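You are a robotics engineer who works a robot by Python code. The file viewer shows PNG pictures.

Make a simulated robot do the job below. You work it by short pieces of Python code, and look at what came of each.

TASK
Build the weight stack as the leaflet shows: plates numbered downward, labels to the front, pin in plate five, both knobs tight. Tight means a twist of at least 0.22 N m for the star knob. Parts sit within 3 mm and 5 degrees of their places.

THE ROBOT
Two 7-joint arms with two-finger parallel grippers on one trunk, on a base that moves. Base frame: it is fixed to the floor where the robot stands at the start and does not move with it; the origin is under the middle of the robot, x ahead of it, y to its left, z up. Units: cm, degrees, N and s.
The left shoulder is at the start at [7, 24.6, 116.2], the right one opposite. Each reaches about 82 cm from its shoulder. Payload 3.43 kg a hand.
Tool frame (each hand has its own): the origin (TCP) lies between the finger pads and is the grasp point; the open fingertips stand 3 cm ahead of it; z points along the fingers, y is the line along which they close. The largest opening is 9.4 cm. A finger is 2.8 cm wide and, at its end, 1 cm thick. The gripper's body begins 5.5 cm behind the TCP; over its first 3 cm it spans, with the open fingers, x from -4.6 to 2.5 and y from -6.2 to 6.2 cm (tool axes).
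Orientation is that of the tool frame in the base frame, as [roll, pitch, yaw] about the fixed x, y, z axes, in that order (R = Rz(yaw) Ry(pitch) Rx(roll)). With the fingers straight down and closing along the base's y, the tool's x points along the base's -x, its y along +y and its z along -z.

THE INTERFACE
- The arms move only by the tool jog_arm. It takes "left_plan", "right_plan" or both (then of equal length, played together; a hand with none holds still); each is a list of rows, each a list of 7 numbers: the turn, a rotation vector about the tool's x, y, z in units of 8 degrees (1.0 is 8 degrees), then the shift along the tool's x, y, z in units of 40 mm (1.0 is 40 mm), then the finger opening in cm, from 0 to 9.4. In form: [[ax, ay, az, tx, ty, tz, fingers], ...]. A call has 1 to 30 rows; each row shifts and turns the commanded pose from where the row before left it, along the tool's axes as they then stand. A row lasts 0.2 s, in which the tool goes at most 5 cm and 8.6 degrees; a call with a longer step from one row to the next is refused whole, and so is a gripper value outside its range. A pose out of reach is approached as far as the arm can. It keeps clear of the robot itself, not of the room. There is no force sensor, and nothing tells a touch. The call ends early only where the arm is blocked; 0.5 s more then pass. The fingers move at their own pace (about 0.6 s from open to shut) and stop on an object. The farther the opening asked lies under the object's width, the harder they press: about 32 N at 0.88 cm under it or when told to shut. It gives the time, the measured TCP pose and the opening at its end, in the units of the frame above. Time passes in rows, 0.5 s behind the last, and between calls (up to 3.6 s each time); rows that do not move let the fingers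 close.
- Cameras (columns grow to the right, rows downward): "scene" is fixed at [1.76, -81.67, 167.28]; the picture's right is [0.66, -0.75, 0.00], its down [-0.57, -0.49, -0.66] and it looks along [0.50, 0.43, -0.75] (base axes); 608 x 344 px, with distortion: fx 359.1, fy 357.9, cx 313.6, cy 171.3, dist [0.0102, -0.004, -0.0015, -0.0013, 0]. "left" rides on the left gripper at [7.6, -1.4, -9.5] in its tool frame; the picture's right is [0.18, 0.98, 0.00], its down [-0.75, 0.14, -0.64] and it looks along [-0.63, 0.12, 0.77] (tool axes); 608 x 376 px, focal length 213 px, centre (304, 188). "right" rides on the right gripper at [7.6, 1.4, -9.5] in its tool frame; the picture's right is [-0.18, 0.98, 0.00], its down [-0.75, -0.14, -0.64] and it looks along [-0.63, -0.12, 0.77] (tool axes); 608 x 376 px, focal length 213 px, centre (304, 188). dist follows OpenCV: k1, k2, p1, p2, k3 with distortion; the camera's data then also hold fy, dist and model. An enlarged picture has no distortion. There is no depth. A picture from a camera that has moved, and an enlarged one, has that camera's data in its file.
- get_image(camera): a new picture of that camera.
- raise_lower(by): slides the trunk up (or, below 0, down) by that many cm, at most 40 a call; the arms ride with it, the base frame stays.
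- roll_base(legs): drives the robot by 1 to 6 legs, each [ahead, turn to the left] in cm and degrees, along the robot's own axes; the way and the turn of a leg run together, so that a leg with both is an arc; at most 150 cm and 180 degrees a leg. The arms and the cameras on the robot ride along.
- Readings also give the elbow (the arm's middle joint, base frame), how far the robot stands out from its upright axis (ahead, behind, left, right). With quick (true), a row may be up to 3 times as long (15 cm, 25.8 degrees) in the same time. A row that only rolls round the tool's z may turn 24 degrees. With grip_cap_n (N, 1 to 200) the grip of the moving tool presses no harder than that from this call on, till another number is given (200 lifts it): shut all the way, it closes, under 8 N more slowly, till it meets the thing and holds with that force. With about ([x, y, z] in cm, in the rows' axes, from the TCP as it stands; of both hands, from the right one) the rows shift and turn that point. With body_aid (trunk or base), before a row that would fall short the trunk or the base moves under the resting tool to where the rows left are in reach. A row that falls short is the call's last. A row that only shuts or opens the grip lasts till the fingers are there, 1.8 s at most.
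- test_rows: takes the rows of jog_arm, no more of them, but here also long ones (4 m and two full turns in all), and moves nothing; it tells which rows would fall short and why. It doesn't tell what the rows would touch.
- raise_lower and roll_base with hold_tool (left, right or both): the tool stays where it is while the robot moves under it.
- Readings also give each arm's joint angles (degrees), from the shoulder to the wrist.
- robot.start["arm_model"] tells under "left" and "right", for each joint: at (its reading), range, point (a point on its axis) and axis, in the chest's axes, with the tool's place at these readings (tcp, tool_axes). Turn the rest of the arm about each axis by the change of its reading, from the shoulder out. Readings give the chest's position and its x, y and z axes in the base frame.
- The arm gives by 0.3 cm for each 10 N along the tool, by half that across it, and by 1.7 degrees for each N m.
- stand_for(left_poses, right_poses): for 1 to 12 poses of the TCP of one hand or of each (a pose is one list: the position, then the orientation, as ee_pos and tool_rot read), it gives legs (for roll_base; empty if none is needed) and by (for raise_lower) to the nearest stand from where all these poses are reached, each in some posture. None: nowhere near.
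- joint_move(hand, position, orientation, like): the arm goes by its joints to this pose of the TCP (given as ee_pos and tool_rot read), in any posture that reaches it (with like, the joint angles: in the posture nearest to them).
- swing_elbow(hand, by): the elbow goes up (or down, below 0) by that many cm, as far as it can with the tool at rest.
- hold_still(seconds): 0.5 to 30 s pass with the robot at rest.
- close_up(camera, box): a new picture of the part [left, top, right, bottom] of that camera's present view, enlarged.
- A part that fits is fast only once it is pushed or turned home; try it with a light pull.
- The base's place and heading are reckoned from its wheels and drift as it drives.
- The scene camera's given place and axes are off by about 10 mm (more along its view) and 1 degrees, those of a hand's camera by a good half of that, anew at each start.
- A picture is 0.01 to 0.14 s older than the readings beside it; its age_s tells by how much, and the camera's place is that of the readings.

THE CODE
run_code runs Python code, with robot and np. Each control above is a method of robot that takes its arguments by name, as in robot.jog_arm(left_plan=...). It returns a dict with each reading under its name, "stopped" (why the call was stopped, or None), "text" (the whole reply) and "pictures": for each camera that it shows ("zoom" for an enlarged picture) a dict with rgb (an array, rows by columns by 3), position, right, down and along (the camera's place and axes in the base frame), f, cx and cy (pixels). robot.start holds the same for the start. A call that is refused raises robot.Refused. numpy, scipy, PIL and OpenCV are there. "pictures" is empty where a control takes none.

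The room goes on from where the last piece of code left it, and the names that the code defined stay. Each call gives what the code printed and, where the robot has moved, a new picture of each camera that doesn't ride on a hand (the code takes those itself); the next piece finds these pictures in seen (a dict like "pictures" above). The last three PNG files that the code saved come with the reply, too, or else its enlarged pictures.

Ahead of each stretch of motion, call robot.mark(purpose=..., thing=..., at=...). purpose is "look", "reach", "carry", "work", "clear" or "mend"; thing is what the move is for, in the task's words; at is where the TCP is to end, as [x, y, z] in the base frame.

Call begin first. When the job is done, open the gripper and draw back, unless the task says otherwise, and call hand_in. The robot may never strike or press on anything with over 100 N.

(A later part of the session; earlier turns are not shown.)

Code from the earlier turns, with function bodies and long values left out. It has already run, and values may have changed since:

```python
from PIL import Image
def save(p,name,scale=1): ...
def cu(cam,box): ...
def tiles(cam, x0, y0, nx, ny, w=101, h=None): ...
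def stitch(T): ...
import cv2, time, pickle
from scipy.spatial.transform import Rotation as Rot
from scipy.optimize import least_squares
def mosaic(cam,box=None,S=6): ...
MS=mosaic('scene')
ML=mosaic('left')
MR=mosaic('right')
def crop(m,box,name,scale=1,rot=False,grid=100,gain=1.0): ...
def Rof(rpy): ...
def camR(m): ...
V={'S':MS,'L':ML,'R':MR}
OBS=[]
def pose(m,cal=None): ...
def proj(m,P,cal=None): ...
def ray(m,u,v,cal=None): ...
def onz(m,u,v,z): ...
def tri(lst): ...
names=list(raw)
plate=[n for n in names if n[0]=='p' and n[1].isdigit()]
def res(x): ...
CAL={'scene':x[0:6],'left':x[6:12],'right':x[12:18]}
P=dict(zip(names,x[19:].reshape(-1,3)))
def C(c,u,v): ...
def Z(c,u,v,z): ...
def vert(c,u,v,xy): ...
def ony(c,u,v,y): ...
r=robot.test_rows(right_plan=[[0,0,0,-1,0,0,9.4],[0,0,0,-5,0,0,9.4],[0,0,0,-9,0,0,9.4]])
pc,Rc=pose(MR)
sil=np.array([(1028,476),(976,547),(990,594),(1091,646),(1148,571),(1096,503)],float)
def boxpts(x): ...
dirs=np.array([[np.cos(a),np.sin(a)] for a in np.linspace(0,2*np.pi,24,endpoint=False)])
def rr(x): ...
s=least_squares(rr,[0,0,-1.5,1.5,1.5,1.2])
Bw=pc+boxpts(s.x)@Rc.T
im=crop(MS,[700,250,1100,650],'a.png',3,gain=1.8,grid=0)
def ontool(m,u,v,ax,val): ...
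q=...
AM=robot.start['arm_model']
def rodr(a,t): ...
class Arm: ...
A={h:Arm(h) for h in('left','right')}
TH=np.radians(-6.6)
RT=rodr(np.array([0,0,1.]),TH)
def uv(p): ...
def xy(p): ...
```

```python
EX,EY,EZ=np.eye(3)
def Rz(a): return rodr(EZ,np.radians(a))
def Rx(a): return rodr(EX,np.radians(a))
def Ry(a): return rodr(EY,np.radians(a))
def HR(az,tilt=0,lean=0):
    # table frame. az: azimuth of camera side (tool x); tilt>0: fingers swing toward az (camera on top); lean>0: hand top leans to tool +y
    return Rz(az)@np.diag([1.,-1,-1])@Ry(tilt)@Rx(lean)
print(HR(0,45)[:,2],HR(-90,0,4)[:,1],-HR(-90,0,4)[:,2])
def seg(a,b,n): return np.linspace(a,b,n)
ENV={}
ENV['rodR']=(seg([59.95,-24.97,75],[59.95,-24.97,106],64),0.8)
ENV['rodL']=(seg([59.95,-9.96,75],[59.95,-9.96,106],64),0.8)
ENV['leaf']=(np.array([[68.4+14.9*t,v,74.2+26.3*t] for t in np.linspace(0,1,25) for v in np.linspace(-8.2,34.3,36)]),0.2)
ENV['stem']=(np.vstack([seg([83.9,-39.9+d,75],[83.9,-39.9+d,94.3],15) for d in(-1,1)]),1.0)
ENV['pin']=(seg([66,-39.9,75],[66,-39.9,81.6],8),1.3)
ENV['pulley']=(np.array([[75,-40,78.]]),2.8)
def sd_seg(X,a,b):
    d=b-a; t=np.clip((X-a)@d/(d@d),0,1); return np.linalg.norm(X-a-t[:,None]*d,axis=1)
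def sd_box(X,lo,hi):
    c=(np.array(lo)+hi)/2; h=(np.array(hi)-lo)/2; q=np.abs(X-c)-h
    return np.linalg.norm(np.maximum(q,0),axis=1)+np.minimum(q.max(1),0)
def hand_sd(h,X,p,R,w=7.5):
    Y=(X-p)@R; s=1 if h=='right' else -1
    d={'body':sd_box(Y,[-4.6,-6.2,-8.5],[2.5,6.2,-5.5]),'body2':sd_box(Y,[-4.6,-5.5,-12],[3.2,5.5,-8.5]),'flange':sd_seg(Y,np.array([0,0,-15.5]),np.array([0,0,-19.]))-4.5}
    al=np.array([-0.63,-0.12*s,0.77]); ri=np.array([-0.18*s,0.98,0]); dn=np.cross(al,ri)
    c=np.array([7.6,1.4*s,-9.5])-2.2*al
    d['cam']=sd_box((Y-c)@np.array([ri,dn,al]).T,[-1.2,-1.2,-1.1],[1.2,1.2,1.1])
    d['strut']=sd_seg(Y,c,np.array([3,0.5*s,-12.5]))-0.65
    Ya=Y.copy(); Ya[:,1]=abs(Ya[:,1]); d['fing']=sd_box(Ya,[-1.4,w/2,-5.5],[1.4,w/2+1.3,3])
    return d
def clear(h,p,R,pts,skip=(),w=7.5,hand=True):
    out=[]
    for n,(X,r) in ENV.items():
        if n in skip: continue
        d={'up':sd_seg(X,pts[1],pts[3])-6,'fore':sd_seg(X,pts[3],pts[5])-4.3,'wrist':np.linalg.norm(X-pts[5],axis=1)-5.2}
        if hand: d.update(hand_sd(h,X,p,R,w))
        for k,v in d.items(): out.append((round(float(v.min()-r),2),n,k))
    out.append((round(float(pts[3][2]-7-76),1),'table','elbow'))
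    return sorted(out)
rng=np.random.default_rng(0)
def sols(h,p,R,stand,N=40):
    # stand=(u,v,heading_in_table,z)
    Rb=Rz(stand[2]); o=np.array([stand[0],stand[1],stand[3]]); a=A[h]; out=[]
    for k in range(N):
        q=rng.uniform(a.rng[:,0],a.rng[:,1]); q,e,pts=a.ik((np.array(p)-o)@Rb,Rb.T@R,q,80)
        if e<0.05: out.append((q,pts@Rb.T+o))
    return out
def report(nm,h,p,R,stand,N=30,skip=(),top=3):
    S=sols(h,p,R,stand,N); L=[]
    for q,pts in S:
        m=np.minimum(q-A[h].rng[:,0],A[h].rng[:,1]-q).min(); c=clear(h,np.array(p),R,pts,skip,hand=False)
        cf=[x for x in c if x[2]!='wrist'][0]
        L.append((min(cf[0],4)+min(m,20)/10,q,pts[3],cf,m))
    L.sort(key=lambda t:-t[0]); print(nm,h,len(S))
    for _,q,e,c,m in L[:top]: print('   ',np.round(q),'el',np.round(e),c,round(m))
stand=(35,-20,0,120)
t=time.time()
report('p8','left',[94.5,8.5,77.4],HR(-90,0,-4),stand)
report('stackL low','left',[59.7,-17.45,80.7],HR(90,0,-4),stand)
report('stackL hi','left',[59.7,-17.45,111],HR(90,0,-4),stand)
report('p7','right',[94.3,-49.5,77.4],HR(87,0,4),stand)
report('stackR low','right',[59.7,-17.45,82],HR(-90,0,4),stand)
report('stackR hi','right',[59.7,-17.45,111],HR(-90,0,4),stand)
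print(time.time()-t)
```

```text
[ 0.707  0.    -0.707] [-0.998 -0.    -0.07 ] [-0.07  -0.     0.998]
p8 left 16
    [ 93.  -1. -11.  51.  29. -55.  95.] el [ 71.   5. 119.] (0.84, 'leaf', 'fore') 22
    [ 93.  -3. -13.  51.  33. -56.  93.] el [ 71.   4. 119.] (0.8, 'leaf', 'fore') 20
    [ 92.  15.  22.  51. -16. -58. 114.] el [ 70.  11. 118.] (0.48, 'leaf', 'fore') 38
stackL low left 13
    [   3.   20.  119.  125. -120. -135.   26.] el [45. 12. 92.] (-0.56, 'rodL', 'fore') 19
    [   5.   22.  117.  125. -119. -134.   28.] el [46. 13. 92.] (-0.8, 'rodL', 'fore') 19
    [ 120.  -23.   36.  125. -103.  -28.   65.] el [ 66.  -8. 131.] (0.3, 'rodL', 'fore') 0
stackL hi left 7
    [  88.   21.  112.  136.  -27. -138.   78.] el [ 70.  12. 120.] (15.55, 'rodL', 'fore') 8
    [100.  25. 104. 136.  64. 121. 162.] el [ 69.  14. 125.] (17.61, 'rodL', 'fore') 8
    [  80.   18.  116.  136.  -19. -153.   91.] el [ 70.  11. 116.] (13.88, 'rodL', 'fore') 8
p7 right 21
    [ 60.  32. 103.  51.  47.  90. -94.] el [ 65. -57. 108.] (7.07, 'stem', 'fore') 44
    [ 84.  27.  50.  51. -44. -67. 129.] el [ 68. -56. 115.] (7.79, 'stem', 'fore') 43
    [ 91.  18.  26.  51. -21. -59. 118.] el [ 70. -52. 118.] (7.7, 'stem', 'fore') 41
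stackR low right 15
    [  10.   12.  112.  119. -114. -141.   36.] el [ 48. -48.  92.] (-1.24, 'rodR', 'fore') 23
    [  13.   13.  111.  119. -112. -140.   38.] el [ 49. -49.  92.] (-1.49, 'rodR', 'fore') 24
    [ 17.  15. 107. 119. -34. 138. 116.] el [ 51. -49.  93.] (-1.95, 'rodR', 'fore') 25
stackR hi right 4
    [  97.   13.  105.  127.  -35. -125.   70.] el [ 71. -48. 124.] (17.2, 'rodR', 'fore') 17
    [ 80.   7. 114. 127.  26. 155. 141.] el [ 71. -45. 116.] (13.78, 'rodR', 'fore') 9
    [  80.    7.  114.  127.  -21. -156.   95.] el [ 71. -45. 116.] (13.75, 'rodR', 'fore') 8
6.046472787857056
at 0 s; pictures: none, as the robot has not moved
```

```python
def elbow_family(h,w,stand,n=72):
    # returns list of (q1..q4, elbow) for wrist centre w (table frame)
    Rb=Rz(stand[2]); o=np.array([stand[0],stand[1],stand[3]]); s=1 if h=='left' else -1
    sh=np.array([7,24.63*s,0]); W=(np.array(w)-o)@Rb; d=W-sh; D=np.linalg.norm(d)
    if D>61.8 or D<21: return []
    a=(29.1**2-33.58**2+D*D)/(2*D); r=np.sqrt(max(29.1**2-a*a,0)); d/=D
    e1=np.cross(d,EZ); e1/=np.linalg.norm(e1); e2=np.cross(e1,d); out=[]
    for t in np.linspace(0,2*np.pi,n,endpoint=False):
        E=sh+a*d+r*(np.cos(t)*e2+np.sin(t)*e1)
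        # upper-arm axis (elbow is offset 3 cm)
        ue=(E-sh)/29.1; nrm=(W-E)-((W-E)@ue)*ue; nrm/=np.linalg.norm(nrm); ua=ue*0.9948+nrm*0.102
        q2=np.degrees(np.arcsin(ua[1]*s)); q1=np.degrees(np.arctan2(ua[0],-ua[2]))
        if not(-20<q2 and -63<q1<167): continue
        # joint 3
        Rq=rodr(np.array([0,-1.,0]),np.radians(q1))@rodr(np.array([s*1.,0,0]),np.radians(q2)); nl=Rq.T@nrm
        q3=np.degrees(np.arctan2(nl[1],nl[0]))*s
        X=np.vstack([seg(E,W,8)])
        if (sd_box(X,[-18,-14,-18],[13.5,14,6])-6).min()<0: continue
        if (sd_box(X,[-18,-9,-100],[-5,9,0])-6).min()<0: continue
        out.append((q1,q2,q3,E@Rb.T+o))
    return out
def best(h,p,R,stand,skip=()):
    w=np.array(p)-19*R[:,2]; b=(-99,)
    sh=np.array([7,24.63*(1 if h=='left' else -1),0])@Rz(stand[2]).T+[stand[0],stand[1],stand[3]]
    for q1,q2,q3,E in elbow_family(h,w,stand,48):
        if abs(q3)>143: continue
        f=(w-E)/33.58; bend=np.degrees(np.arccos(f@R[:,2]))
        if bend>116: continue
        c=min(min(sd_seg(X,E,w-2.5*f).min()-4.3-r,sd_seg(X,sh,E).min()-6-r) for n,(X,r) in ENV.items() if n not in skip)
        c=min(c,E[2]-83)
        if c>b[0]: b=(round(c,1),np.round(E),round(q1),round(q2),round(q3),round(bend))
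    return b
for ub,vb,hd in ((20,-12,0),(25,-12,0),(30,-12,0),(30,-20,0),(35,-12,0),(28,-15,15),(28,-15,25),(35,-20,0)):
  for z in (110,126):
    stn=(ub,vb,hd,z)
    print(stn,'R low',best('right',[59.7,-17.45,82],HR(-90,0,4),stn),'| p7',best('right',[94.3,-49.5,77.4],HR(87,0,4),stn)[0],'| L low',best('left',[59.7,-17.45,80.7],HR(90,0,-4),stn),'| p8',best('left',[94.5,8.5,77.4],HR(-90,0,-4),stn)[0])
```

```text
(20, -12, 0, 110) R low (np.float64(0.4), array([ 42., -42.,  86.]), 35, 7, -47, 115) | p7 -99 | L low (np.float64(1.0), array([39.,  5., 84.]), 29, -19, -43, 114) | p8 -99
(20, -12, 0, 126) R low (np.float64(2.6), array([ 27., -30.,  98.]), 6, -16, -21, 92) | p7 -99 | L low (np.float64(1.4), array([34.,  6., 99.]), 19, -17, -41, 89) | p8 -99
(25, -12, 0, 110) R low (np.float64(-0.8), array([ 47., -46.,  87.]), 36, 13, -56, 114) | p7 -99 | L low (np.float64(-0.6), array([46., 10., 85.]), 33, -10, -57, 115) | p8 -99
(25, -12, 0, 126) R low (np.float64(2.6), array([ 27., -29.,  98.]), -5, -17, -22, 91) | p7 -99 | L low (np.float64(1.4), array([34.,  6., 98.]), 9, -17, -42, 90) | p8 -99
(30, -12, 0, 110) R low (np.float64(-0.3), array([ 57., -33., 131.]), 132, -11, -141, 27) | p7 4.5 | L low (np.float64(-2.1), array([52., 12., 85.]), 34, -6, -67, 114) | p8 -3.2
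(30, -12, 0, 126) R low (np.float64(2.6), array([ 27., -29., 100.]), -16, -18, -25, 88) | p7 -99 | L low (np.float64(1.3), array([35.,  6., 98.]), 0, -17, -45, 91) | p8 -99
(30, -20, 0, 110) R low (np.float64(-1.8), array([ 59., -38., 128.]), 125, -19, -132, 37) | p7 6.3 | L low (np.float64(-1.0), array([ 58.,  -2., 129.]), 129, -17, -140, 27) | p8 -3.1
(30, -20, 0, 126) R low (np.float64(1.9), array([ 32., -37.,  98.]), -6, -18, -38, 91) | p7 -99 | L low (np.float64(2.4), array([28., -3., 99.]), -13, -18, -28, 87) | p8 -99
(35, -12, 0, 110) R low (np.float64(-0.2), array([ 61., -31., 132.]), 135, -15, -136, 25) | p7 6.7 | L low (np.float64(-3.1), array([57., 13., 85.]), 32, -6, -73, 116) | p8 -1.0
(35, -12, 0, 126) R low (np.float64(2.6), array([ 27., -30., 102.]), -26, -16, -29, 85) | p7 -99 | L low (np.float64(1.5), array([33.,  5., 99.]), -14, -19, -44, 88) | p8 -0.4
(28, -15, 15, 110) R low (np.float64(-1.9), array([ 64., -37., 128.]), 124, 7, -141, 38) | p7 6.5 | L low (np.float64(0.5), array([41.,  7., 84.]), 27, -19, -61, 115) | p8 -99
(28, -15, 15, 126) R low (np.float64(2.4), array([ 28., -32., 100.]), -18, -17, -17, 88) | p7 -99 | L low (np.float64(1.4), array([34.,  5., 98.]), 11, -18, -56, 90) | p8 -99
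(28, -15, 25, 110) R low (np.float64(-2.6), array([ 70., -39., 124.]), 118, 27, -140, 49) | p7 7.0 | L low (np.float64(-1.1), array([47., 13., 93.]), 53, -20, -84, 100) | p8 -99
(28, -15, 25, 126) R low (np.float64(2.3), array([ 29., -33., 102.]), -24, -17, -10, 85) | p7 6.7 | L low (np.float64(0.9), array([ 37.,   8., 100.]), 25, -20, -76, 87) | p8 -99
(35, -20, 0, 110) R low (np.float64(-2.3), array([ 65., -38., 127.]), 123, -18, -126, 41) | p7 7.9 | L low (np.float64(-1.6), array([ 63.,  -1., 129.]), 127, -16, -133, 32) | p8 -1.0
(35, -20, 0, 126) R low (np.float64(1.8), array([ 32., -38.,  99.]), -16, -17, -42, 89) | p7 7.2 | L low (np.float64(2.3), array([ 28.,  -2., 101.]), -24, -17, -32, 84) | p8 -0.4
at 0 s; pictures: none, as the robot has not moved
```

```python
def chest_clear(p,R,stand):
    Rb=Rz(stand[2]); o=np.array([stand[0],stand[1],stand[3]])
    Y=np.array([[x,y,z] for x in(-4.6,2.5) for y in(-6.2,6.2) for z in(-5.5,-11)]+[[10.5,0,-11],[10.5,3,-11],[10.5,-3,-11]])
    X=(Y@R.T+p-o)@Rb; w=((np.array(p)-19*R[:,2])-o)@Rb
    return round(min(sd_box(X,[-18,-14,-18],[13.5,14,6]).min(),sd_box(w[None],[-18,-14,-18],[13.5,14,6])[0]-5.2),1)
def fam(h,p,R,stand,skip=()):
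    w=np.array(p)-19*R[:,2]; L=[]
    sh=np.array([7,24.63*(1 if h=='left' else -1),0])@Rz(stand[2]).T+[stand[0],stand[1],stand[3]]
    for q1,q2,q3,E in elbow_family(h,w,stand,48):
        if abs(q3)>143: continue
        f=(w-E)/33.58; bend=np.degrees(np.arccos(f@R[:,2]))
        if bend>115: continue
        c=min(min(sd_seg(X,E,w).min()-3.9-r,sd_seg(X,sh,E).min()-6-r) for n,(X,r) in ENV.items() if n not in skip)
        L.append(min(c,E[2]-83))
    D=np.linalg.norm(w-sh)
    return '%4.1f/%2d/D%2d/c%2d'%(max(L) if L else -9,sum(np.array(L)>1),D,min(chest_clear(np.array(p),R,stand),99))
KP={'bAhi':('left',[60,-7.5,111],HR(-90,50)),'bB':('right',[90.5,-63,77.5],HR(-30,50)),'bBhi':('right',[60,-27.5,111],HR(90,50)),
'p8':('left',[93.2,8.5,77.4],HR(-90,0,-4)),'AL':('left',[60,-17.45,111],HR(90)),'BRhi':('right',[60,-25.3,101],HR(90,72)),'BRlo':('right',[60,-25.3,80],HR(90,72)),
'p7':('right',[94.1,-49.5,77.4],HR(87)),'AR':('right',[60,-17.45,111],HR(-90)),'BLhi':('left',[60,-9.6,101],HR(-90,72))}
print(' '*20,*['%-15s'%k for k in KP])
for stn in ((31,-20,0,116),(31,-14,0,116),(33,-20,0,120),(38,-20,0,122),(40,-20,0,122),(31,-12,-20,120),(33,-12,-20,120),(33,-10,-30,120),(35,-12,-15,120),(33,-12,10,116),(31,-12,10,116)):
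    print('%-20s'%(stn,),*[fam(*v,stn) for v in KP.values()])
```

```text
bAhi            bB              bBhi            p8              AL              BRhi            BRlo            p7              AR              BLhi           
(31, -20, 0, 116)    19.5/11/D23/c 9 11.1/30/D49/c35 19.6/15/D23/c 9 -1.8/ 0/D59/c45 20.4/12/D34/c 9 13.7/18/D23/c 9  2.9/20/D37/c13  6.9/38/D59/c46 20.4/13/D37/c 9 13.8/16/D24/c 9
(31, -14, 0, 116)    19.5/15/D23/c 9 11.1/29/D50/c39 19.6/11/D23/c 9 -1.7/ 0/D59/c44 20.4/13/D38/c 9 13.7/14/D24/c 9  2.9/20/D37/c14  6.1/36/D60/c48 20.4/12/D33/c 9 13.8/18/D23/c 9
(33, -20, 0, 120)    -9.0/ 0/D20/c 7 11.1/31/D49/c34 -9.0/ 0/D20/c 7 -0.7/ 0/D59/c45 20.4/13/D31/c 7 13.7/18/D23/c 7  2.9/21/D39/c13  7.3/38/D59/c45 20.4/14/D35/c 7 13.8/16/D24/c 7
(38, -20, 0, 122)    -9.0/ 0/D15/c 2 11.1/28/D47/c31 -9.0/ 0/D15/c 2  1.2/ 1/D55/c40 19.5/13/D27/c 2 13.7/17/D21/c 2  2.9/19/D39/c12  8.1/33/D55/c40 20.4/14/D32/c 2 13.8/16/D21/c 2
(40, -20, 0, 122)    -9.0/ 0/D13/c 1 11.1/27/D46/c30 -9.0/ 0/D13/c 0  1.9/ 3/D54/c39 18.4/13/D26/c 0 -9.0/ 0/D19/c 0  2.9/19/D38/c11  8.3/26/D53/c38 20.4/13/D31/c 0 -9.0/ 0/D20/c 0
(31, -12, -20, 120)  -9.0/ 0/D14/c 5 11.1/38/D60/c43 19.6/16/D31/c14  1.3/ 2/D53/c42 20.4/13/D31/c 8 13.7/19/D34/c14  2.9/22/D46/c19 -9.0/ 0/D70/c53 20.4/15/D38/c 8 -9.0/ 0/D19/c 5
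(33, -12, -20, 120)  -9.0/ 0/D12/c 3 11.1/37/D58/c41 19.6/15/D29/c12  1.8/ 4/D52/c40 19.4/13/D30/c 7 13.7/18/D32/c12  2.9/22/D45/c18 -9.0/ 0/D68/c51 20.4/14/D36/c 6 -9.0/ 0/D17/c 3
(33, -10, -30, 120)  -9.0/ 0/D 9/c 2 -9.0/ 0/D63/c44 19.6/17/D34/c14  2.8/ 6/D49/c39 17.4/12/D28/c 5 13.7/18/D36/c14  2.9/21/D48/c20 -9.0/ 0/D72/c53 20.4/15/D38/c 5 -9.0/ 0/D15/c 2
(35, -12, -15, 120)  -9.0/ 0/D12/c 2 11.1/33/D55/c39 19.6/14/D25/c 9  2.0/ 4/D52/c39 20.3/13/D31/c 5 13.7/16/D28/c 9  2.9/21/D42/c15 -9.0/ 0/D64/c48 20.4/14/D33/c 4 -9.0/ 0/D17/c 2
(33, -12, 10, 116)   19.5/19/D26/c 8 11.1/26/D47/c39 -9.0/ 0/D18/c 8 -9.0/ 0/D62/c44 20.4/14/D41/c 5 -9.0/ 0/D20/c 8  2.9/20/D35/c13  7.2/24/D55/c46 14.4/10/D27/c 5 13.8/18/D26/c 8
(31, -12, 10, 116)   19.5/19/D28/c10 11.1/27/D48/c40 -9.0/ 0/D20/c 9 -9.0/ 0/D64/c46 20.4/14/D42/c 7 13.7/12/D21/c 9  2.9/19/D35/c14  6.8/25/D57/c48 15.9/10/D28/c 7 13.8/19/D28/c10
at 0 s; pictures: none, as the robot has not moved
```

```python
def patches(items,name,half=40,scale=4,cols=6,gain=1.4,marks=None):
    # items: list of (mosaic,u,v,label); centre cross drawn at (u,v)
    tl=[]
    for k,(m,u,v,lab) in enumerate(items):
        M=np.array([[scale,0,half*scale-scale*(u-0.5)-0.5],[0,scale,half*scale-scale*(v-0.5)-0.5]])
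        im=cv2.warpAffine(m['rgb'],M,(2*half*scale,2*half*scale),flags=cv2.INTER_CUBIC)
        im=(255*(im/255.)**(1/gain)).astype(np.uint8).copy(); c=half*scale
        for a,b in (((c-14,c),(c-4,c)),((c+4,c),(c+14,c)),((c,c-14),(c,c-4)),((c,c+4),(c,c+14))): cv2.line(im,a,b,(255,0,0),1)
        cv2.putText(im,str(lab),(4,14),0,0.45,(0,255,255),1); cv2.rectangle(im,(0,0),(2*c-1,2*c-1),(0,0,0),1)
        tl.append(im)
    while len(tl)%cols: tl.append(np.zeros_like(tl[0]))
    Image.fromarray(np.vstack([np.hstack(tl[i:i+cols]) for i in range(0,len(tl),cols)])).save(name)
it=[(ML,u*3,v*3,'Ls%d'%i) for i,(u,v) in enumerate([(305,536),(458,550),(788,581),(908,593)])]+[(MR,u*3,v*3,'Rs%d'%i) for i,(u,v) in enumerate([(265,552),(386,541),(725,510),(884,495)])]
patches(it,'a.png',half=75,scale=3,cols=4,gain=2)
it=[(ML,1374,790,'L-y +x'),(ML,1388,1000,'L-y -x'),(ML,2272,943,'L+y +x'),(ML,2187,1132,'L+y -x'),(MR,1340,875,'R-y +x'),(MR,1433,1070,'R-y -x'),(MR,2253,722,'R+y +x'),(MR,2245,963,'R+y -x')]
patches(it,'b.png',half=75,scale=3,cols=4)
```

```text
at 0 s; pictures: a.png, b.png
```

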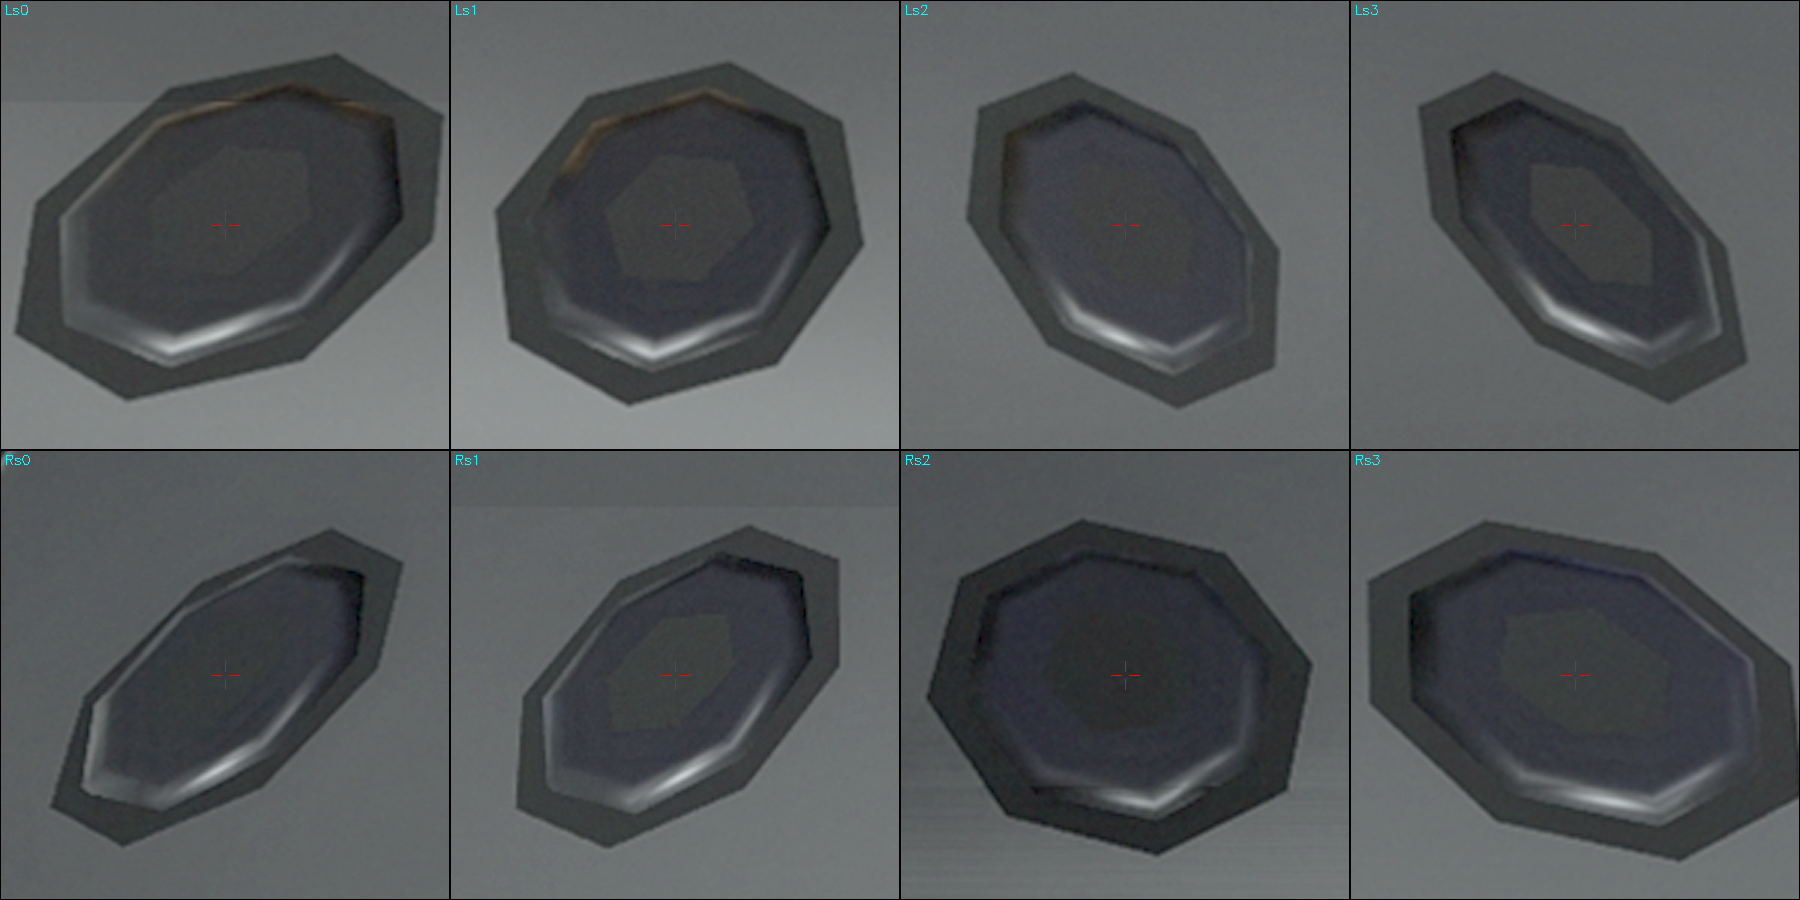

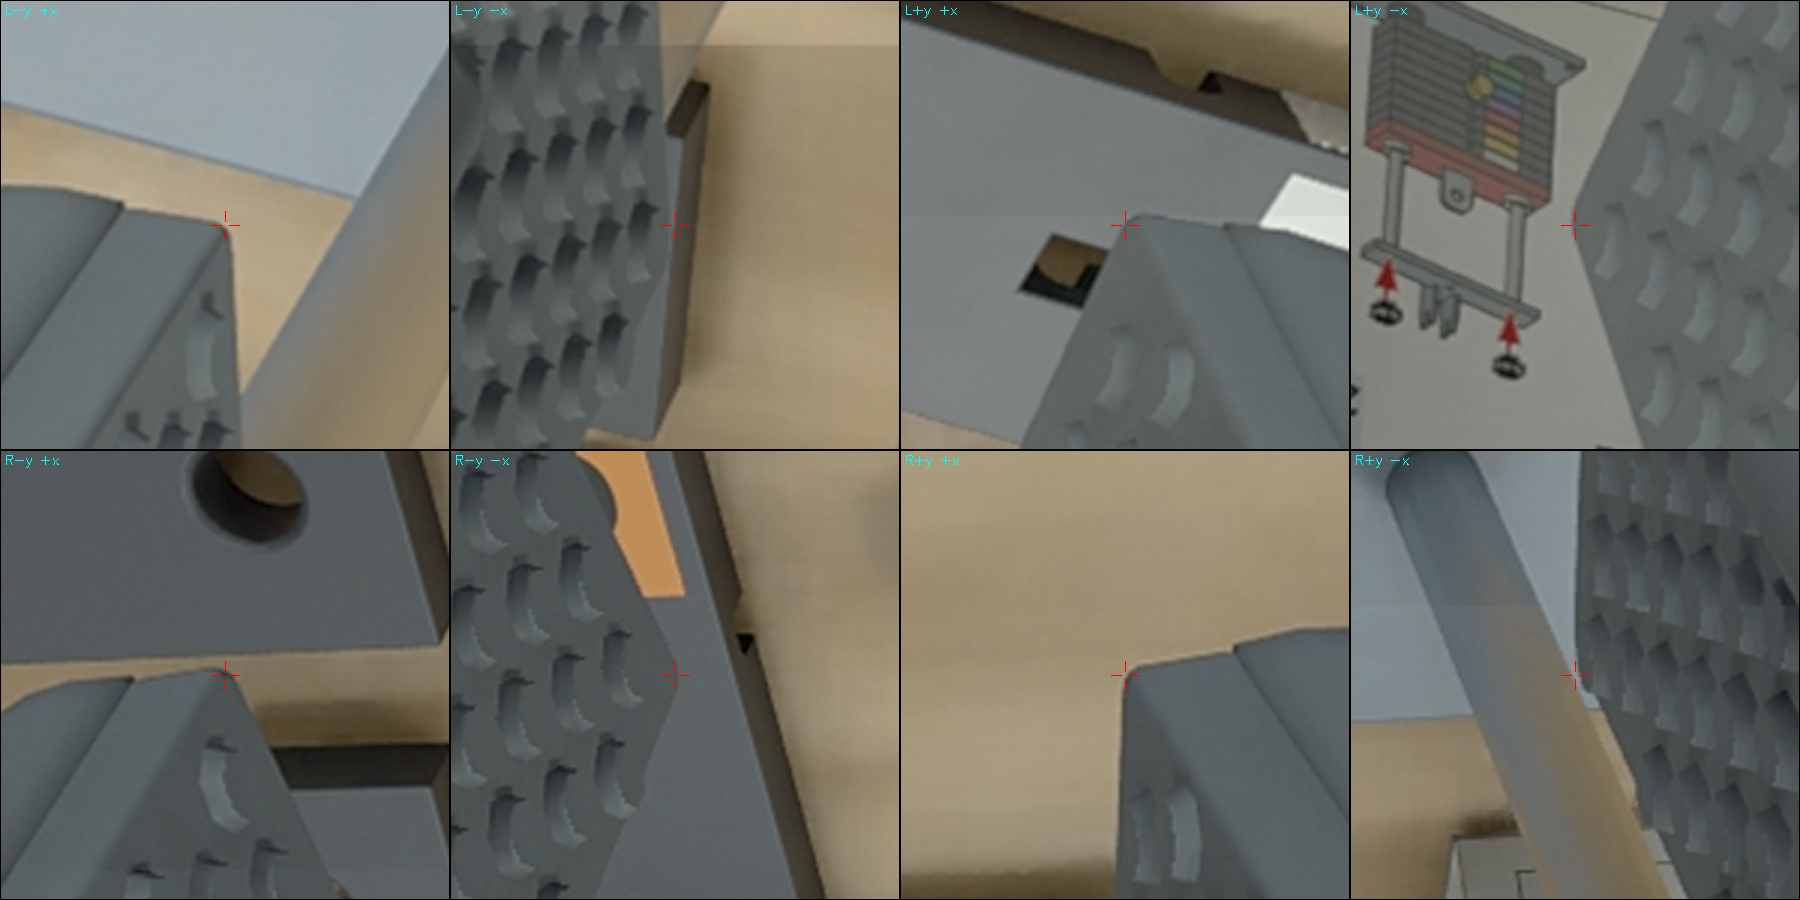

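```python
MOUNT={}
for m in (ML,MR):
    MOUNT[m['cam']]=((m['position']-m['tp'])@m['tR'],m['tR'].T@camR(m)); print(MOUNT[m['cam']])
def toolcam(h,S=6):
    p,R=MOUNT[h]; return dict(cam=h,position=p,right=R[:,0],down=R[:,1],along=R[:,2],f=1279.8,cx=1824,cy=1128)
TC={h:toolcam(h) for h in MOUNT}
SCR={'left':[(915+2,1608.3),(1374+1.7,1651.7),(2364.5,1747.5),(2726.5,1782.4)],'right':[(795.8,1659.6),(1159,1626.5),(2173.3,1533),(2655,1489.7)]}
TIP={'left':[(1375.7,789.3),(1387,1013),(2274,939),(2185.3,1131)],'right':[(1341,872),(1434.7,1071),(2253.3,719.7),(2245,964.7)]}
def tool_res(cal,g):
    xs,zs,y1,y2,tw,tz,hw=g; r=[]
    for h in TC:
        r+=list(((proj(TC[h],[[xs,-y2,zs],[xs,-y1,zs],[xs,y1,zs],[xs,y2,zs]],cal)-SCR[h])/1.5).ravel())
        r+=list(((proj(TC[h],[[tw,-hw,tz],[-tw,-hw,tz],[tw,hw,tz],[-tw,hw,tz]],cal)-TIP[h])/2.5).ravel())
    return r+[(xs-2.5)/0.3,(tw-1.4)/0.04,(tz-3.0)/0.06,(hw-4.69)/0.06]
def res(x):
    cal={'scene':x[0:6],'left':x[6:12],'right':x[12:18]}
    Pp=dict(zip(names,x[26:].reshape(-1,3)))
    r=tool_res(cal,x[19:26])
    for vn,p,u,v,s in OBS: r+=list((proj(V[vn],Pp[p],cal)-[u,v])/s)
    r+=list(x[0:6]/np.array([.7,.7,1.2,.7,.7,.7]))+list(x[6:12]/.35)+list(x[12:18]/.35)
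    r+=[(Pp[n][2]-x[18])/0.05 for n in plate]
    r+=[(np.linalg.norm(Pp[a]-Pp[b])-15)/0.04 for a,b in (('p5R','p5L'),('p3N','p3F'),('p6L','p6R'),('p4L','p4R'),('p7L','p7R'),('p1L','p1R'),('p2L','p2R'),('cbL','cbR'))]
    return np.array(r)
x0=np.r_[CAL['scene'],CAL['left'],CAL['right'],75.6,2.5,-6.5,2,4,1.4,3,4.69,np.array([P[n] for n in names]).ravel()]
s=least_squares(res,x0,loss='soft_l1',f_scale=2); x=s.x
print(np.round(s.fun[:36],1)); print(x[:18].reshape(3,6),x[18:26], np.sqrt((s.fun[36:]**2).mean()))
Pn=dict(zip(names,x[26:].reshape(-1,3)))
for n in ('bumpA','rodR','bFL','bBL','p7R','p2L'): print(n,Pn[n],Pn[n]-P[n])
```

```text
(array([ 7.508, -1.541, -9.57 ]), array([[ 0.181, -0.754, -0.631],
       [ 0.983,  0.138,  0.117],
       [-0.001, -0.642,  0.767]]))
(array([ 7.677,  1.493, -9.38 ]), array([[-0.186, -0.751, -0.633],
       [ 0.982, -0.142, -0.12 ],
       [ 0.   , -0.644,  0.765]]))
[ 0.5 -0.5 -0.6  0.1 -0.6 -0.   0.4  0.1  0.4  0.6  0.3  0.6  0.4 -0.1 -0.   0.3 -0.1  0.1 -0.   0.  -0.1  0.4  0.  -0.2 -0.1 -0.2  0.8  0.9  0.  -0.1  0.1
 -3.3 -0.1 -0.2 -0.2  1.7]
[[ 0.473 -0.607 -0.696  0.016 -0.845 -0.237]
 [ 0.386 -0.418  0.245  0.332 -0.758 -0.115]
 [ 0.253  0.353  0.433  0.018 -0.097 -0.619]] [75.412  2.462 -6.445  2.166  3.947  1.391  2.99   4.792] 0.5067875994539754
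bumpA [54.538 -0.257 76.154] [ 0.054  0.198 -0.293]
rodR [ 56.959 -31.449 106.494] [ 0.278  0.242 -0.297]
bFL [ 55.086 -12.297  75.192] [ 0.122  0.204 -0.324]
bBL [ 63.074 -13.195  75.167] [ 0.126  0.235 -0.318]
p7R [ 86.976 -67.104  75.417] [ 0.391  0.26  -0.227]
p2L [54.829 24.557 75.42 ] [-0.101  0.076 -0.223]
at 0 s; pictures: none, as the robot has not moved
```

```python
CAL={'scene':x[0:6].copy(),'left':x[6:12].copy(),'right':x[12:18].copy()}; P=Pn; GT=x[19:26].copy()
# true mounts in tool frame
MT={h:pose(TC[h]) for h in TC}
SCN=pose(MS); SCN=(uv(SCN[0]),RT.T@SCN[1])
# ---- frames: world W = table frame; reported frame B: p_B = BW['R']@p_W + BW['t']
BW={'R':RT.copy(),'t':np.zeros(3)}
def toB(p,R): return BW['R']@p+BW['t'],BW['R']@R
def toW(p,R): return BW['R'].T@(p-BW['t']),BW['R'].T@R
LAST=dict(robot.start)
CMD={}   # commanded pose in B
for h in A: CMD[h]=[np.array(LAST[h+'_ee_pos']),Rof(LAST[h+'_tool_rot']),9.4]
def cur(h): return toW(CMD[h][0],CMD[h][1])
def meas(h): return toW(np.array(LAST[h+'_ee_pos']),Rof(LAST[h+'_tool_rot']))
def rv(R): return np.degrees(Rot.from_matrix(R).as_rotvec())
def ex(v): return Rot.from_rotvec(np.radians(v)).as_matrix()
def lerp(a,b,t): return (a[0]+(b[0]-a[0])*t, a[1]@ex(rv(a[1].T@b[1])*t), a[2]+(b[2]-a[2])*t)
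def dense(wps,blend=4):
    # wps: list of (p,R,w); rounded corners
    cost=lambda a,b:max(np.linalg.norm(b[0]-a[0]),np.linalg.norm(rv(a[1].T@b[1]))*0.55,1e-6)
    out=[wps[0]]; n=len(wps); prev=wps[0]
    for i in range(1,n):
        if i<n-1:
            bl=blend[i-1] if hasattr(blend,'__len__') else blend
            c0,c1=cost(wps[i-1],wps[i]),cost(wps[i],wps[i+1])
            a=lerp(wps[i-1],wps[i],1-min(bl/c0,0.5)); b=lerp(wps[i],wps[i+1],min(bl/c1,0.5))
        else: a=wps[i]
        k=max(2,int(cost(prev,a)/0.5)); out+=[lerp(prev,a,t) for t in np.linspace(0,1,k+1)[1:]]
        if i<n-1:
            out+=[lerp(lerp(a,wps[i],t),lerp(wps[i],b,t),t) for t in np.linspace(0,1,13)[1:]]; prev=b
    s=np.r_[0,np.cumsum([cost(a,b) for a,b in zip(out,out[1:])])]
    return out,s
def profile(L,v,acc,n=None,vend=None):
    best=None
    for N in range(1,200):
        k=np.arange(N)+0.5; st_=np.minimum(np.minimum(k*acc+0.2*acc,(N-k)*(vend or acc)+0.2*(vend or acc)),v)
        if st_.sum()>=L and (n is None or N>=n): break
    return np.r_[0,np.cumsum(st_)]*L/st_.sum()
def plan(h,wps,v=4.0,acc=1.3,blend=4,n=None,vend=None,start=None):
    c=start or (*cur(h),CMD[h][2]); W=[c]
    for w in wps: W.append((np.array(w[0],float) if w[0] is not None else W[-1][0], w[1] if len(w)>1 and w[1] is not None else W[-1][1], w[2] if len(w)>2 and w[2] is not None else W[-1][2]))
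    D,s=dense(W,blend); out=[]
    for t in profile(s[-1],v,acc,n,vend)[1:]:
        i=min(np.searchsorted(s,t,side='right')-1,len(D)-2); out.append(lerp(D[i],D[i+1],min((t-s[i])/(s[i+1]-s[i]),1)))
    return out
def rows(h,tr):
    p,R=cur(h); out=[]
    for q,Q,w in tr:
        out.append([*map(float,rv(R.T@Q)/8),*map(float,R.T@(q-p)/4),float(np.clip(w,0,9.4))]); p,R=q,Q
    return out
def chestW():
    return toW(np.array(LAST['chest position']),np.array(LAST['chest axes']).T)
def sim(h,tr,q=None,skip=(),show=True,chest=None):
    o,Rb=chest or chestW(); q=np.array(LAST[h+'_joint angles'] if q is None else q,float); worst=[]; emax=0; mm=999
    for k,(p,R,w) in enumerate(tr):
        q,e,pts=A[h].ik((p-o)@Rb,Rb.T@R,q); pts=pts@Rb.T+o; emax=max(emax,e)
        mm=min(mm,np.minimum(q-A[h].rng[:,0],A[h].rng[:,1]-q).min())
        worst+=[(*c,k) for c in clear(h,p,R,pts,skip,w)[:3]]
    worst.sort(); seen_=set(); ww=[]
    for c in worst:
        if c[1:3] not in seen_: seen_.add(c[1:3]); ww.append(c)
    if show: print(h,'rows',len(tr),'err %.2f lim %.0f'%(emax,mm),'q',np.round(q),'el',np.round(pts[3]),ww[:4])
    return q
def test(**k):
    kw={h+'_plan':rows(h,tr)[:30] for h,tr in k.items()}
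    if len(kw)==2:
        n=max(len(v) for v in kw.values())
        for v in kw.values(): v+=[[0]*6+[v[-1][6]]]*(n-len(v))
    print(robot.test_rows(**kw)['text'])
def status(hs=('left','right')):
    for h in hs:
        p,R=meas(h); c,Q=cur(h); el=toW(np.array(LAST[h+'_elbow']),np.eye(3))[0]
        print(h,'at',np.round(p,2),'dp',np.round(p-c,2),'dr',np.round(rv(R@Q.T),2),'w',LAST[h+'_width'],'q',np.round(LAST[h+'_joint angles']),'el',np.round(el))
    print('chest',np.round(chestW()[0],1),'t',LAST['clock'])
def upd(r):
    LAST.update({k:v for k,v in r.items() if k!='pictures'})
    if r.get('stopped'): print('STOPPED',r['stopped'])
def run(left=None,right=None,quiet=False,**kw):
    T={h:list(t) for h,t in (('left',left),('right',right)) if t}
    n=max(len(t) for t in T.values())
    for t in T.values(): t+=[t[-1]]*(n-len(t))
    nc=-(-n//30); step=-(-n//nc)
    for i in range(0,n,step):
        r=robot.jog_arm(**{h+'_plan':rows(h,t[i:i+step]) for h,t in T.items()},**kw); upd(r)
        for h,t in T.items():
            e=t[i:i+step][-1]; CMD[h]=[*toB(e[0],e[1]),e[2]]
        bad=r.get('stopped') or any(np.linalg.norm(meas(h)[0]-cur(h)[0])>1.5 for h in T)
        if bad: print(r['text']); status(T); return False
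    if not quiet: status(T)
    return True
def grip(h,w,**kw): return run(**{h:[(*cur(h),w)]},**kw)
def mark(purpose,thing,p): robot.mark(purpose=purpose,thing=thing,at=[round(float(a),1) for a in toB(np.array(p,float),np.eye(3))[0]])
PW={n:uv(p) for n,p in P.items()}
for n in ('bumpA','rodR','bFL','bBL','bFR','bBR','leafR','standC','p5R'): print(n,PW[n])
def side_grasp(c,az,phi,zc,over=0.2):
    R=HR(az,90-phi); r=np.array([np.cos(np.radians(az)),np.sin(np.radians(az)),0])
    return np.array([c[0],c[1],zc])+over*r-3*R[:,2]+1.4*R[:,0],R
gA,RA_=side_grasp(PW['bumpA'],-45,40,74.3); print(gA)
preA=gA-5*RA_[:,2]+[0,0,2]
tr=plan('left',[([45,6,104],HR(-110,20),8),(preA+[-1,1,4],HR(-50,47),7),(preA,RA_,7)],blend=8)
q=sim('left',tr); test(left=tr)
```

```text
bumpA [54.206  6.013 76.154]
rodR [ 60.196 -24.694 106.494]
bFL [56.134 -5.884 75.192]
bBL [64.172 -5.858 75.167]
bFR [ 56.198 -28.473  75.236]
bBR [ 64.193 -28.459  75.289]
leafR [68.482 -7.934 73.936]
standC [87.433 -7.77  74.094]
p5R [ 77.059 -30.016  75.41 ]
[53.358  6.861 77.301]
left rows 22 err 0.00 lim 27 q [ 71.  44.  76. 106.  27.  27.  36.] el [ 23.  46. 108.] [(11.08, 'rodL', 'fing', 2), (13.47, 'rodL', 'body', 3), (14.01, 'leaf', 'fing', 21), (16.14, 'rodL', 'body2', 3)]
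every row is in reach
at 0 s; pictures: scene
```

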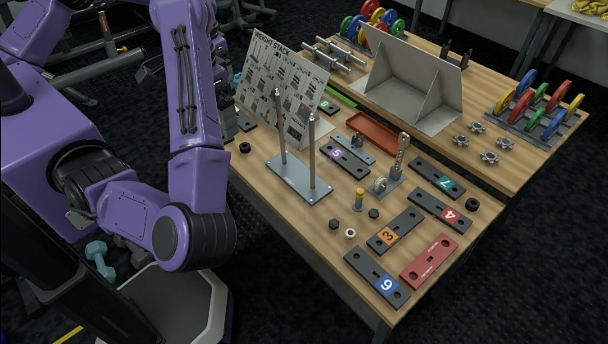

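```python
mark('reach','bumper',gA)
run(left=tr)
def shot(h,box=None,S=6):
    m=mosaic(h,box,S) if S>1 else None
    if m is None:
        m=dict(robot.get_image(camera=h)['pictures'][h]); m['cam']=h
        for k in ('position','right','down','along'): m[k]=np.array(m[k])
    if h!='scene':
        # tool pose implied by the camera data (nominal mount), the reading, and the command
        s_=1 if h=='right' else -1
        R=camR(m)@MOUNT[h][1].T; p=m['position']-R@np.array([7.6,1.4*s_,-9.5])
        m['B']=((p+np.array(LAST[h+'_ee_pos']))/2,R); m['cmd']=(CMD[h][0].copy(),CMD[h][1].copy()); m['T']=toW(*m['B'])
    return m
def cpose(m):
    if m['cam']=='scene': return SCN
    p,R=m['T']; a,b=MT[m['cam']]; return p+R@a,R@b
def pj(m,X):
    p,R=cpose(m); q=(np.asarray(X,float)-p)@R
    return np.stack([m['cx']+m['f']*q[...,0]/q[...,2],m['cy']+m['f']*q[...,1]/q[...,2]],-1)
def ry(m,u,v):
    p,R=cpose(m); d=R@np.array([(u-m['cx'])/m['f'],(v-m['cy'])/m['f'],1]); return p,d/np.linalg.norm(d)
def oz(m,u,v,z):
    p,d=ry(m,u,v); return p+d*(z-p[2])/d[2]
m=shot('left',S=1); save(m,'a.png',2.5); print(m['T'],meas('left')[0],cur('left')[0])
```

```text
left at [50.63  9.73 82.44] dp [-0.02  0.16 -0.07] dr [-0.14  0.14 -0.23] w 6.99 q [ 71.  44.  76. 106.  28.  27.  34.] el [ 23.  46. 108.]
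chest [ -0.    0.1 116.2] t 5.2
(array([50.658,  9.677, 82.411]), array([[ 0.456, -0.708,  0.54 ],
       [-0.452, -0.706, -0.545],
       [ 0.767,  0.004, -0.642]])) [50.627  9.733 82.44 ] [50.65   9.569 82.515]
at 5 s; pictures: scene, a.png
```

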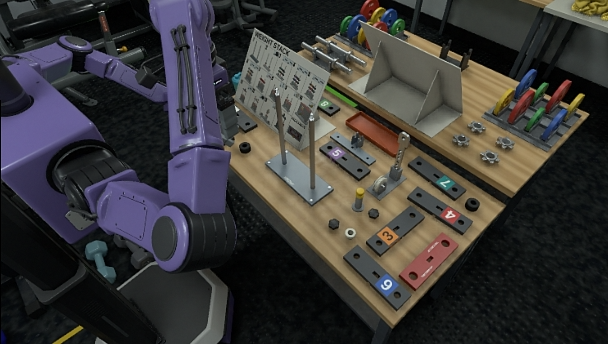

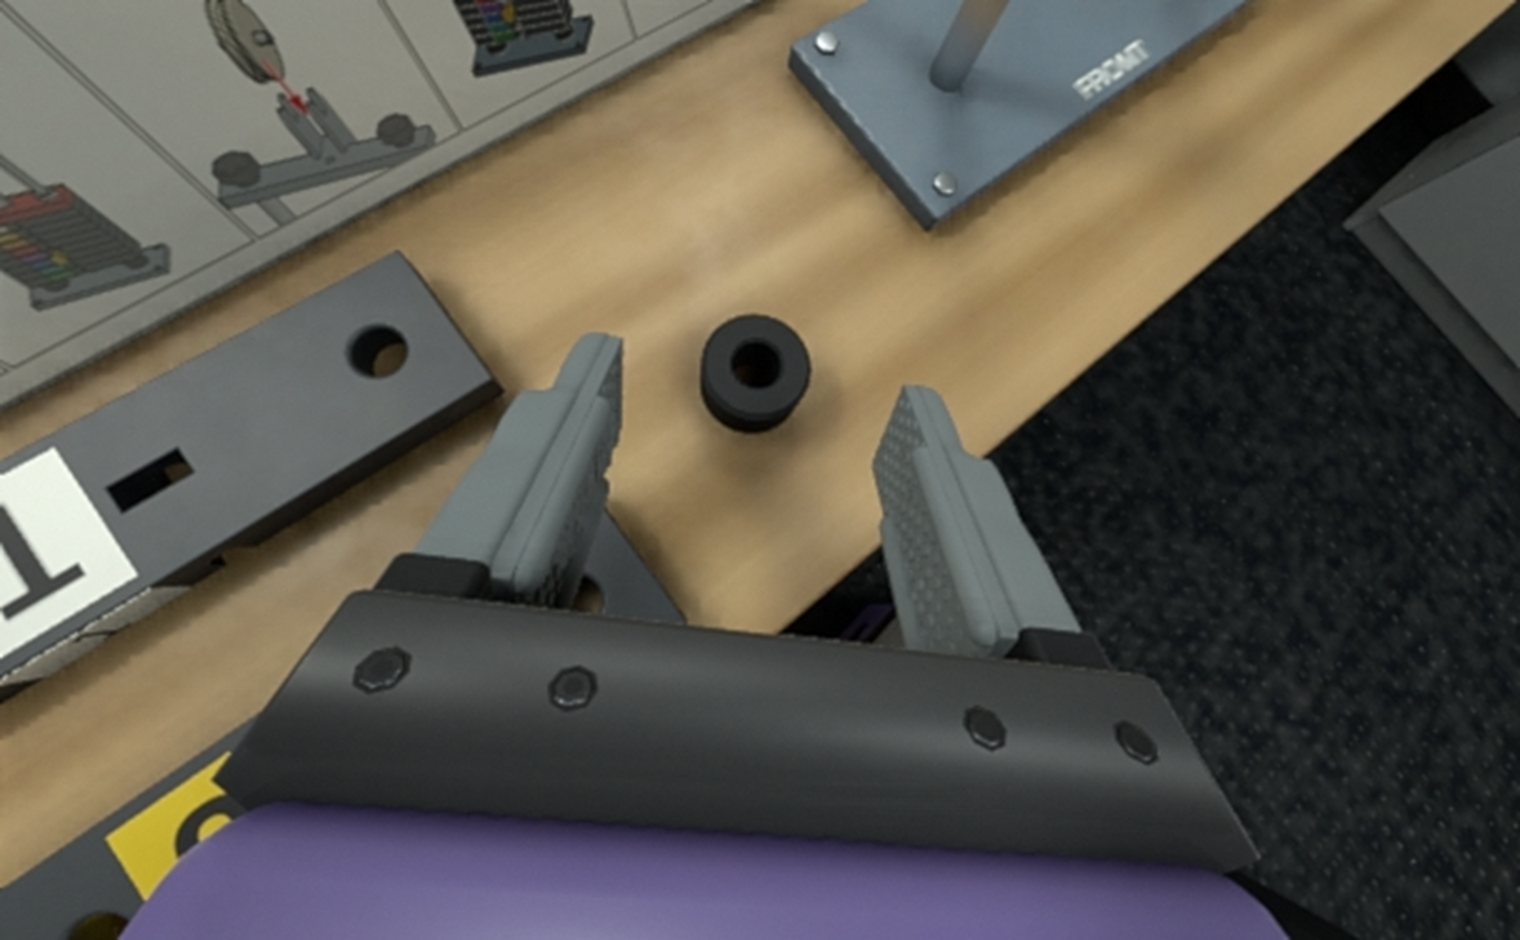

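```python
def view(h):
    m=shot(h,S=1); S=6
    f0,cx0,cy0=(359.1,313.6,171.3) if h=='scene' else (213.3,304,188)
    m['small']=m['rgb']; m['rgb']=cv2.resize(m['rgb'],None,fx=6,fy=6,interpolation=cv2.INTER_CUBIC); m['f']=f0*6; m['cx']=cx0*6; m['cy']=cy0*6
    m['have']=np.zeros(m['rgb'].shape[:2],bool); return m
def fill(m,box):
    # box in 6x pixels; fetch sharp tiles where missing
    H,W=m['rgb'].shape[:2]; x0,y0,x1,y1=max(int(box[0]),0),max(int(box[1]),0),min(int(box[2]),W),min(int(box[3]),H)
    if x1<=x0 or y1<=y0: return
    w,h=W/6,H/6
    nx=max(1,int(np.ceil((x1-x0)/(w-24)))); ny=max(1,int(np.ceil((y1-y0)/(h-24))))
    for j in range(ny):
        for i in range(nx):
            a,b=x0+(x1-x0)*i//nx,y0+(y1-y0)*j//ny; c,d=x0+(x1-x0)*(i+1)//nx,y0+(y1-y0)*(j+1)//ny
            if m['have'][b+2:d-2,a+2:c-2].all(): continue
            X=np.clip((a+c-w)/2,0,W-w); Y=np.clip((b+d-h)/2,0,H-h)
            z=cu(m['cam'],[X/6,Y/6,(X+w)/6,(Y+h)/6]); s=m['f']/z['f']
            M=np.array([[s,0,m['cx']-s*z['cx']+0.5*s-0.5],[0,s,m['cy']-s*z['cy']+0.5*s-0.5]])
            wim=cv2.warpAffine(z['rgb'],M,(W,H),flags=cv2.INTER_CUBIC,borderMode=cv2.BORDER_REPLICATE)
            k=cv2.warpAffine(np.full(z['rgb'].shape[:2],255,np.uint8),M,(W,H),flags=cv2.INTER_NEAREST)>0
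            m['rgb'][k]=wim[k]; m['have']|=k
def circ(c,r,n=EZ,k=36):
    n=np.array(n,float); a=np.cross(n,EX if abs(n[0])<0.9 else EY); a/=np.linalg.norm(a); b=np.cross(n,a)
    t=np.linspace(0,2*np.pi,k,endpoint=False); return np.array(c)+r*(np.cos(t)[:,None]*a+np.sin(t)[:,None]*b)
PT={}
def look(items,name,half=100,scale=2,cols=4,gain=1.6):
    # items: (view,label,X,radius[,normal]); tile centre = predicted point; offsets read off the tile go to PT
    tl=[]; PT.clear()
    for k,itx in enumerate(items):
        m,lab,X,r=itx[:4]; u,v=pj(m,X)
        if 'have' in m: fill(m,[u-half,v-half,u+half,v+half])
        M=np.array([[scale,0,half*scale-scale*(u-0.5)-0.5],[0,scale,half*scale-scale*(v-0.5)-0.5]]); c=int(half*scale)
        im=cv2.warpAffine(m['rgb'],M,(2*c,2*c),flags=cv2.INTER_CUBIC); im=(255*(im/255.)**(1/gain)).astype(np.uint8).copy()
        for rr_ in (r if hasattr(r,'__len__') else [r]):
            if rr_:
                for q in pj(m,circ(X,rr_,*itx[4:5])): cv2.circle(im,(int(round(c+(q[0]-u)*scale-.5)),int(round(c+(q[1]-v)*scale-.5))),1,(255,0,0),-1)
        cv2.line(im,(c-6,c),(c+6,c),(0,255,0),1); cv2.line(im,(c,c-6),(c,c+6),(0,255,0),1)
        cv2.putText(im,'%d %s'%(k,lab),(4,14),0,0.45,(0,255,255),1); cv2.rectangle(im,(0,0),(2*c-1,2*c-1),(0,0,0),1)
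        PT[k]=(m,lab,u,v,(k%cols)*2*c+c,(k//cols)*2*c+c,scale); tl.append(im)
    cols=min(cols,len(tl))
    while len(tl)%cols: tl.append(np.zeros_like(tl[0]))
    Image.fromarray(np.vstack([np.hstack(tl[i:i+cols]) for i in range(0,len(tl),cols)])).save(name)
def pix(k,x,y):
    m,lab,u,v,cx,cy,s=PT[k]; return m,u+(x-cx)/s,v+(y-cy)/s
v1=view('left')
look([(v1,n,PW[n],r) for n,r in (('bumpA',[.85,1.85]),('bFL',.45),('bBL',.45),('p1R',1.0))],'a.png',half=130,scale=1.7)
```

```text
at 5 s; pictures: a.png
```

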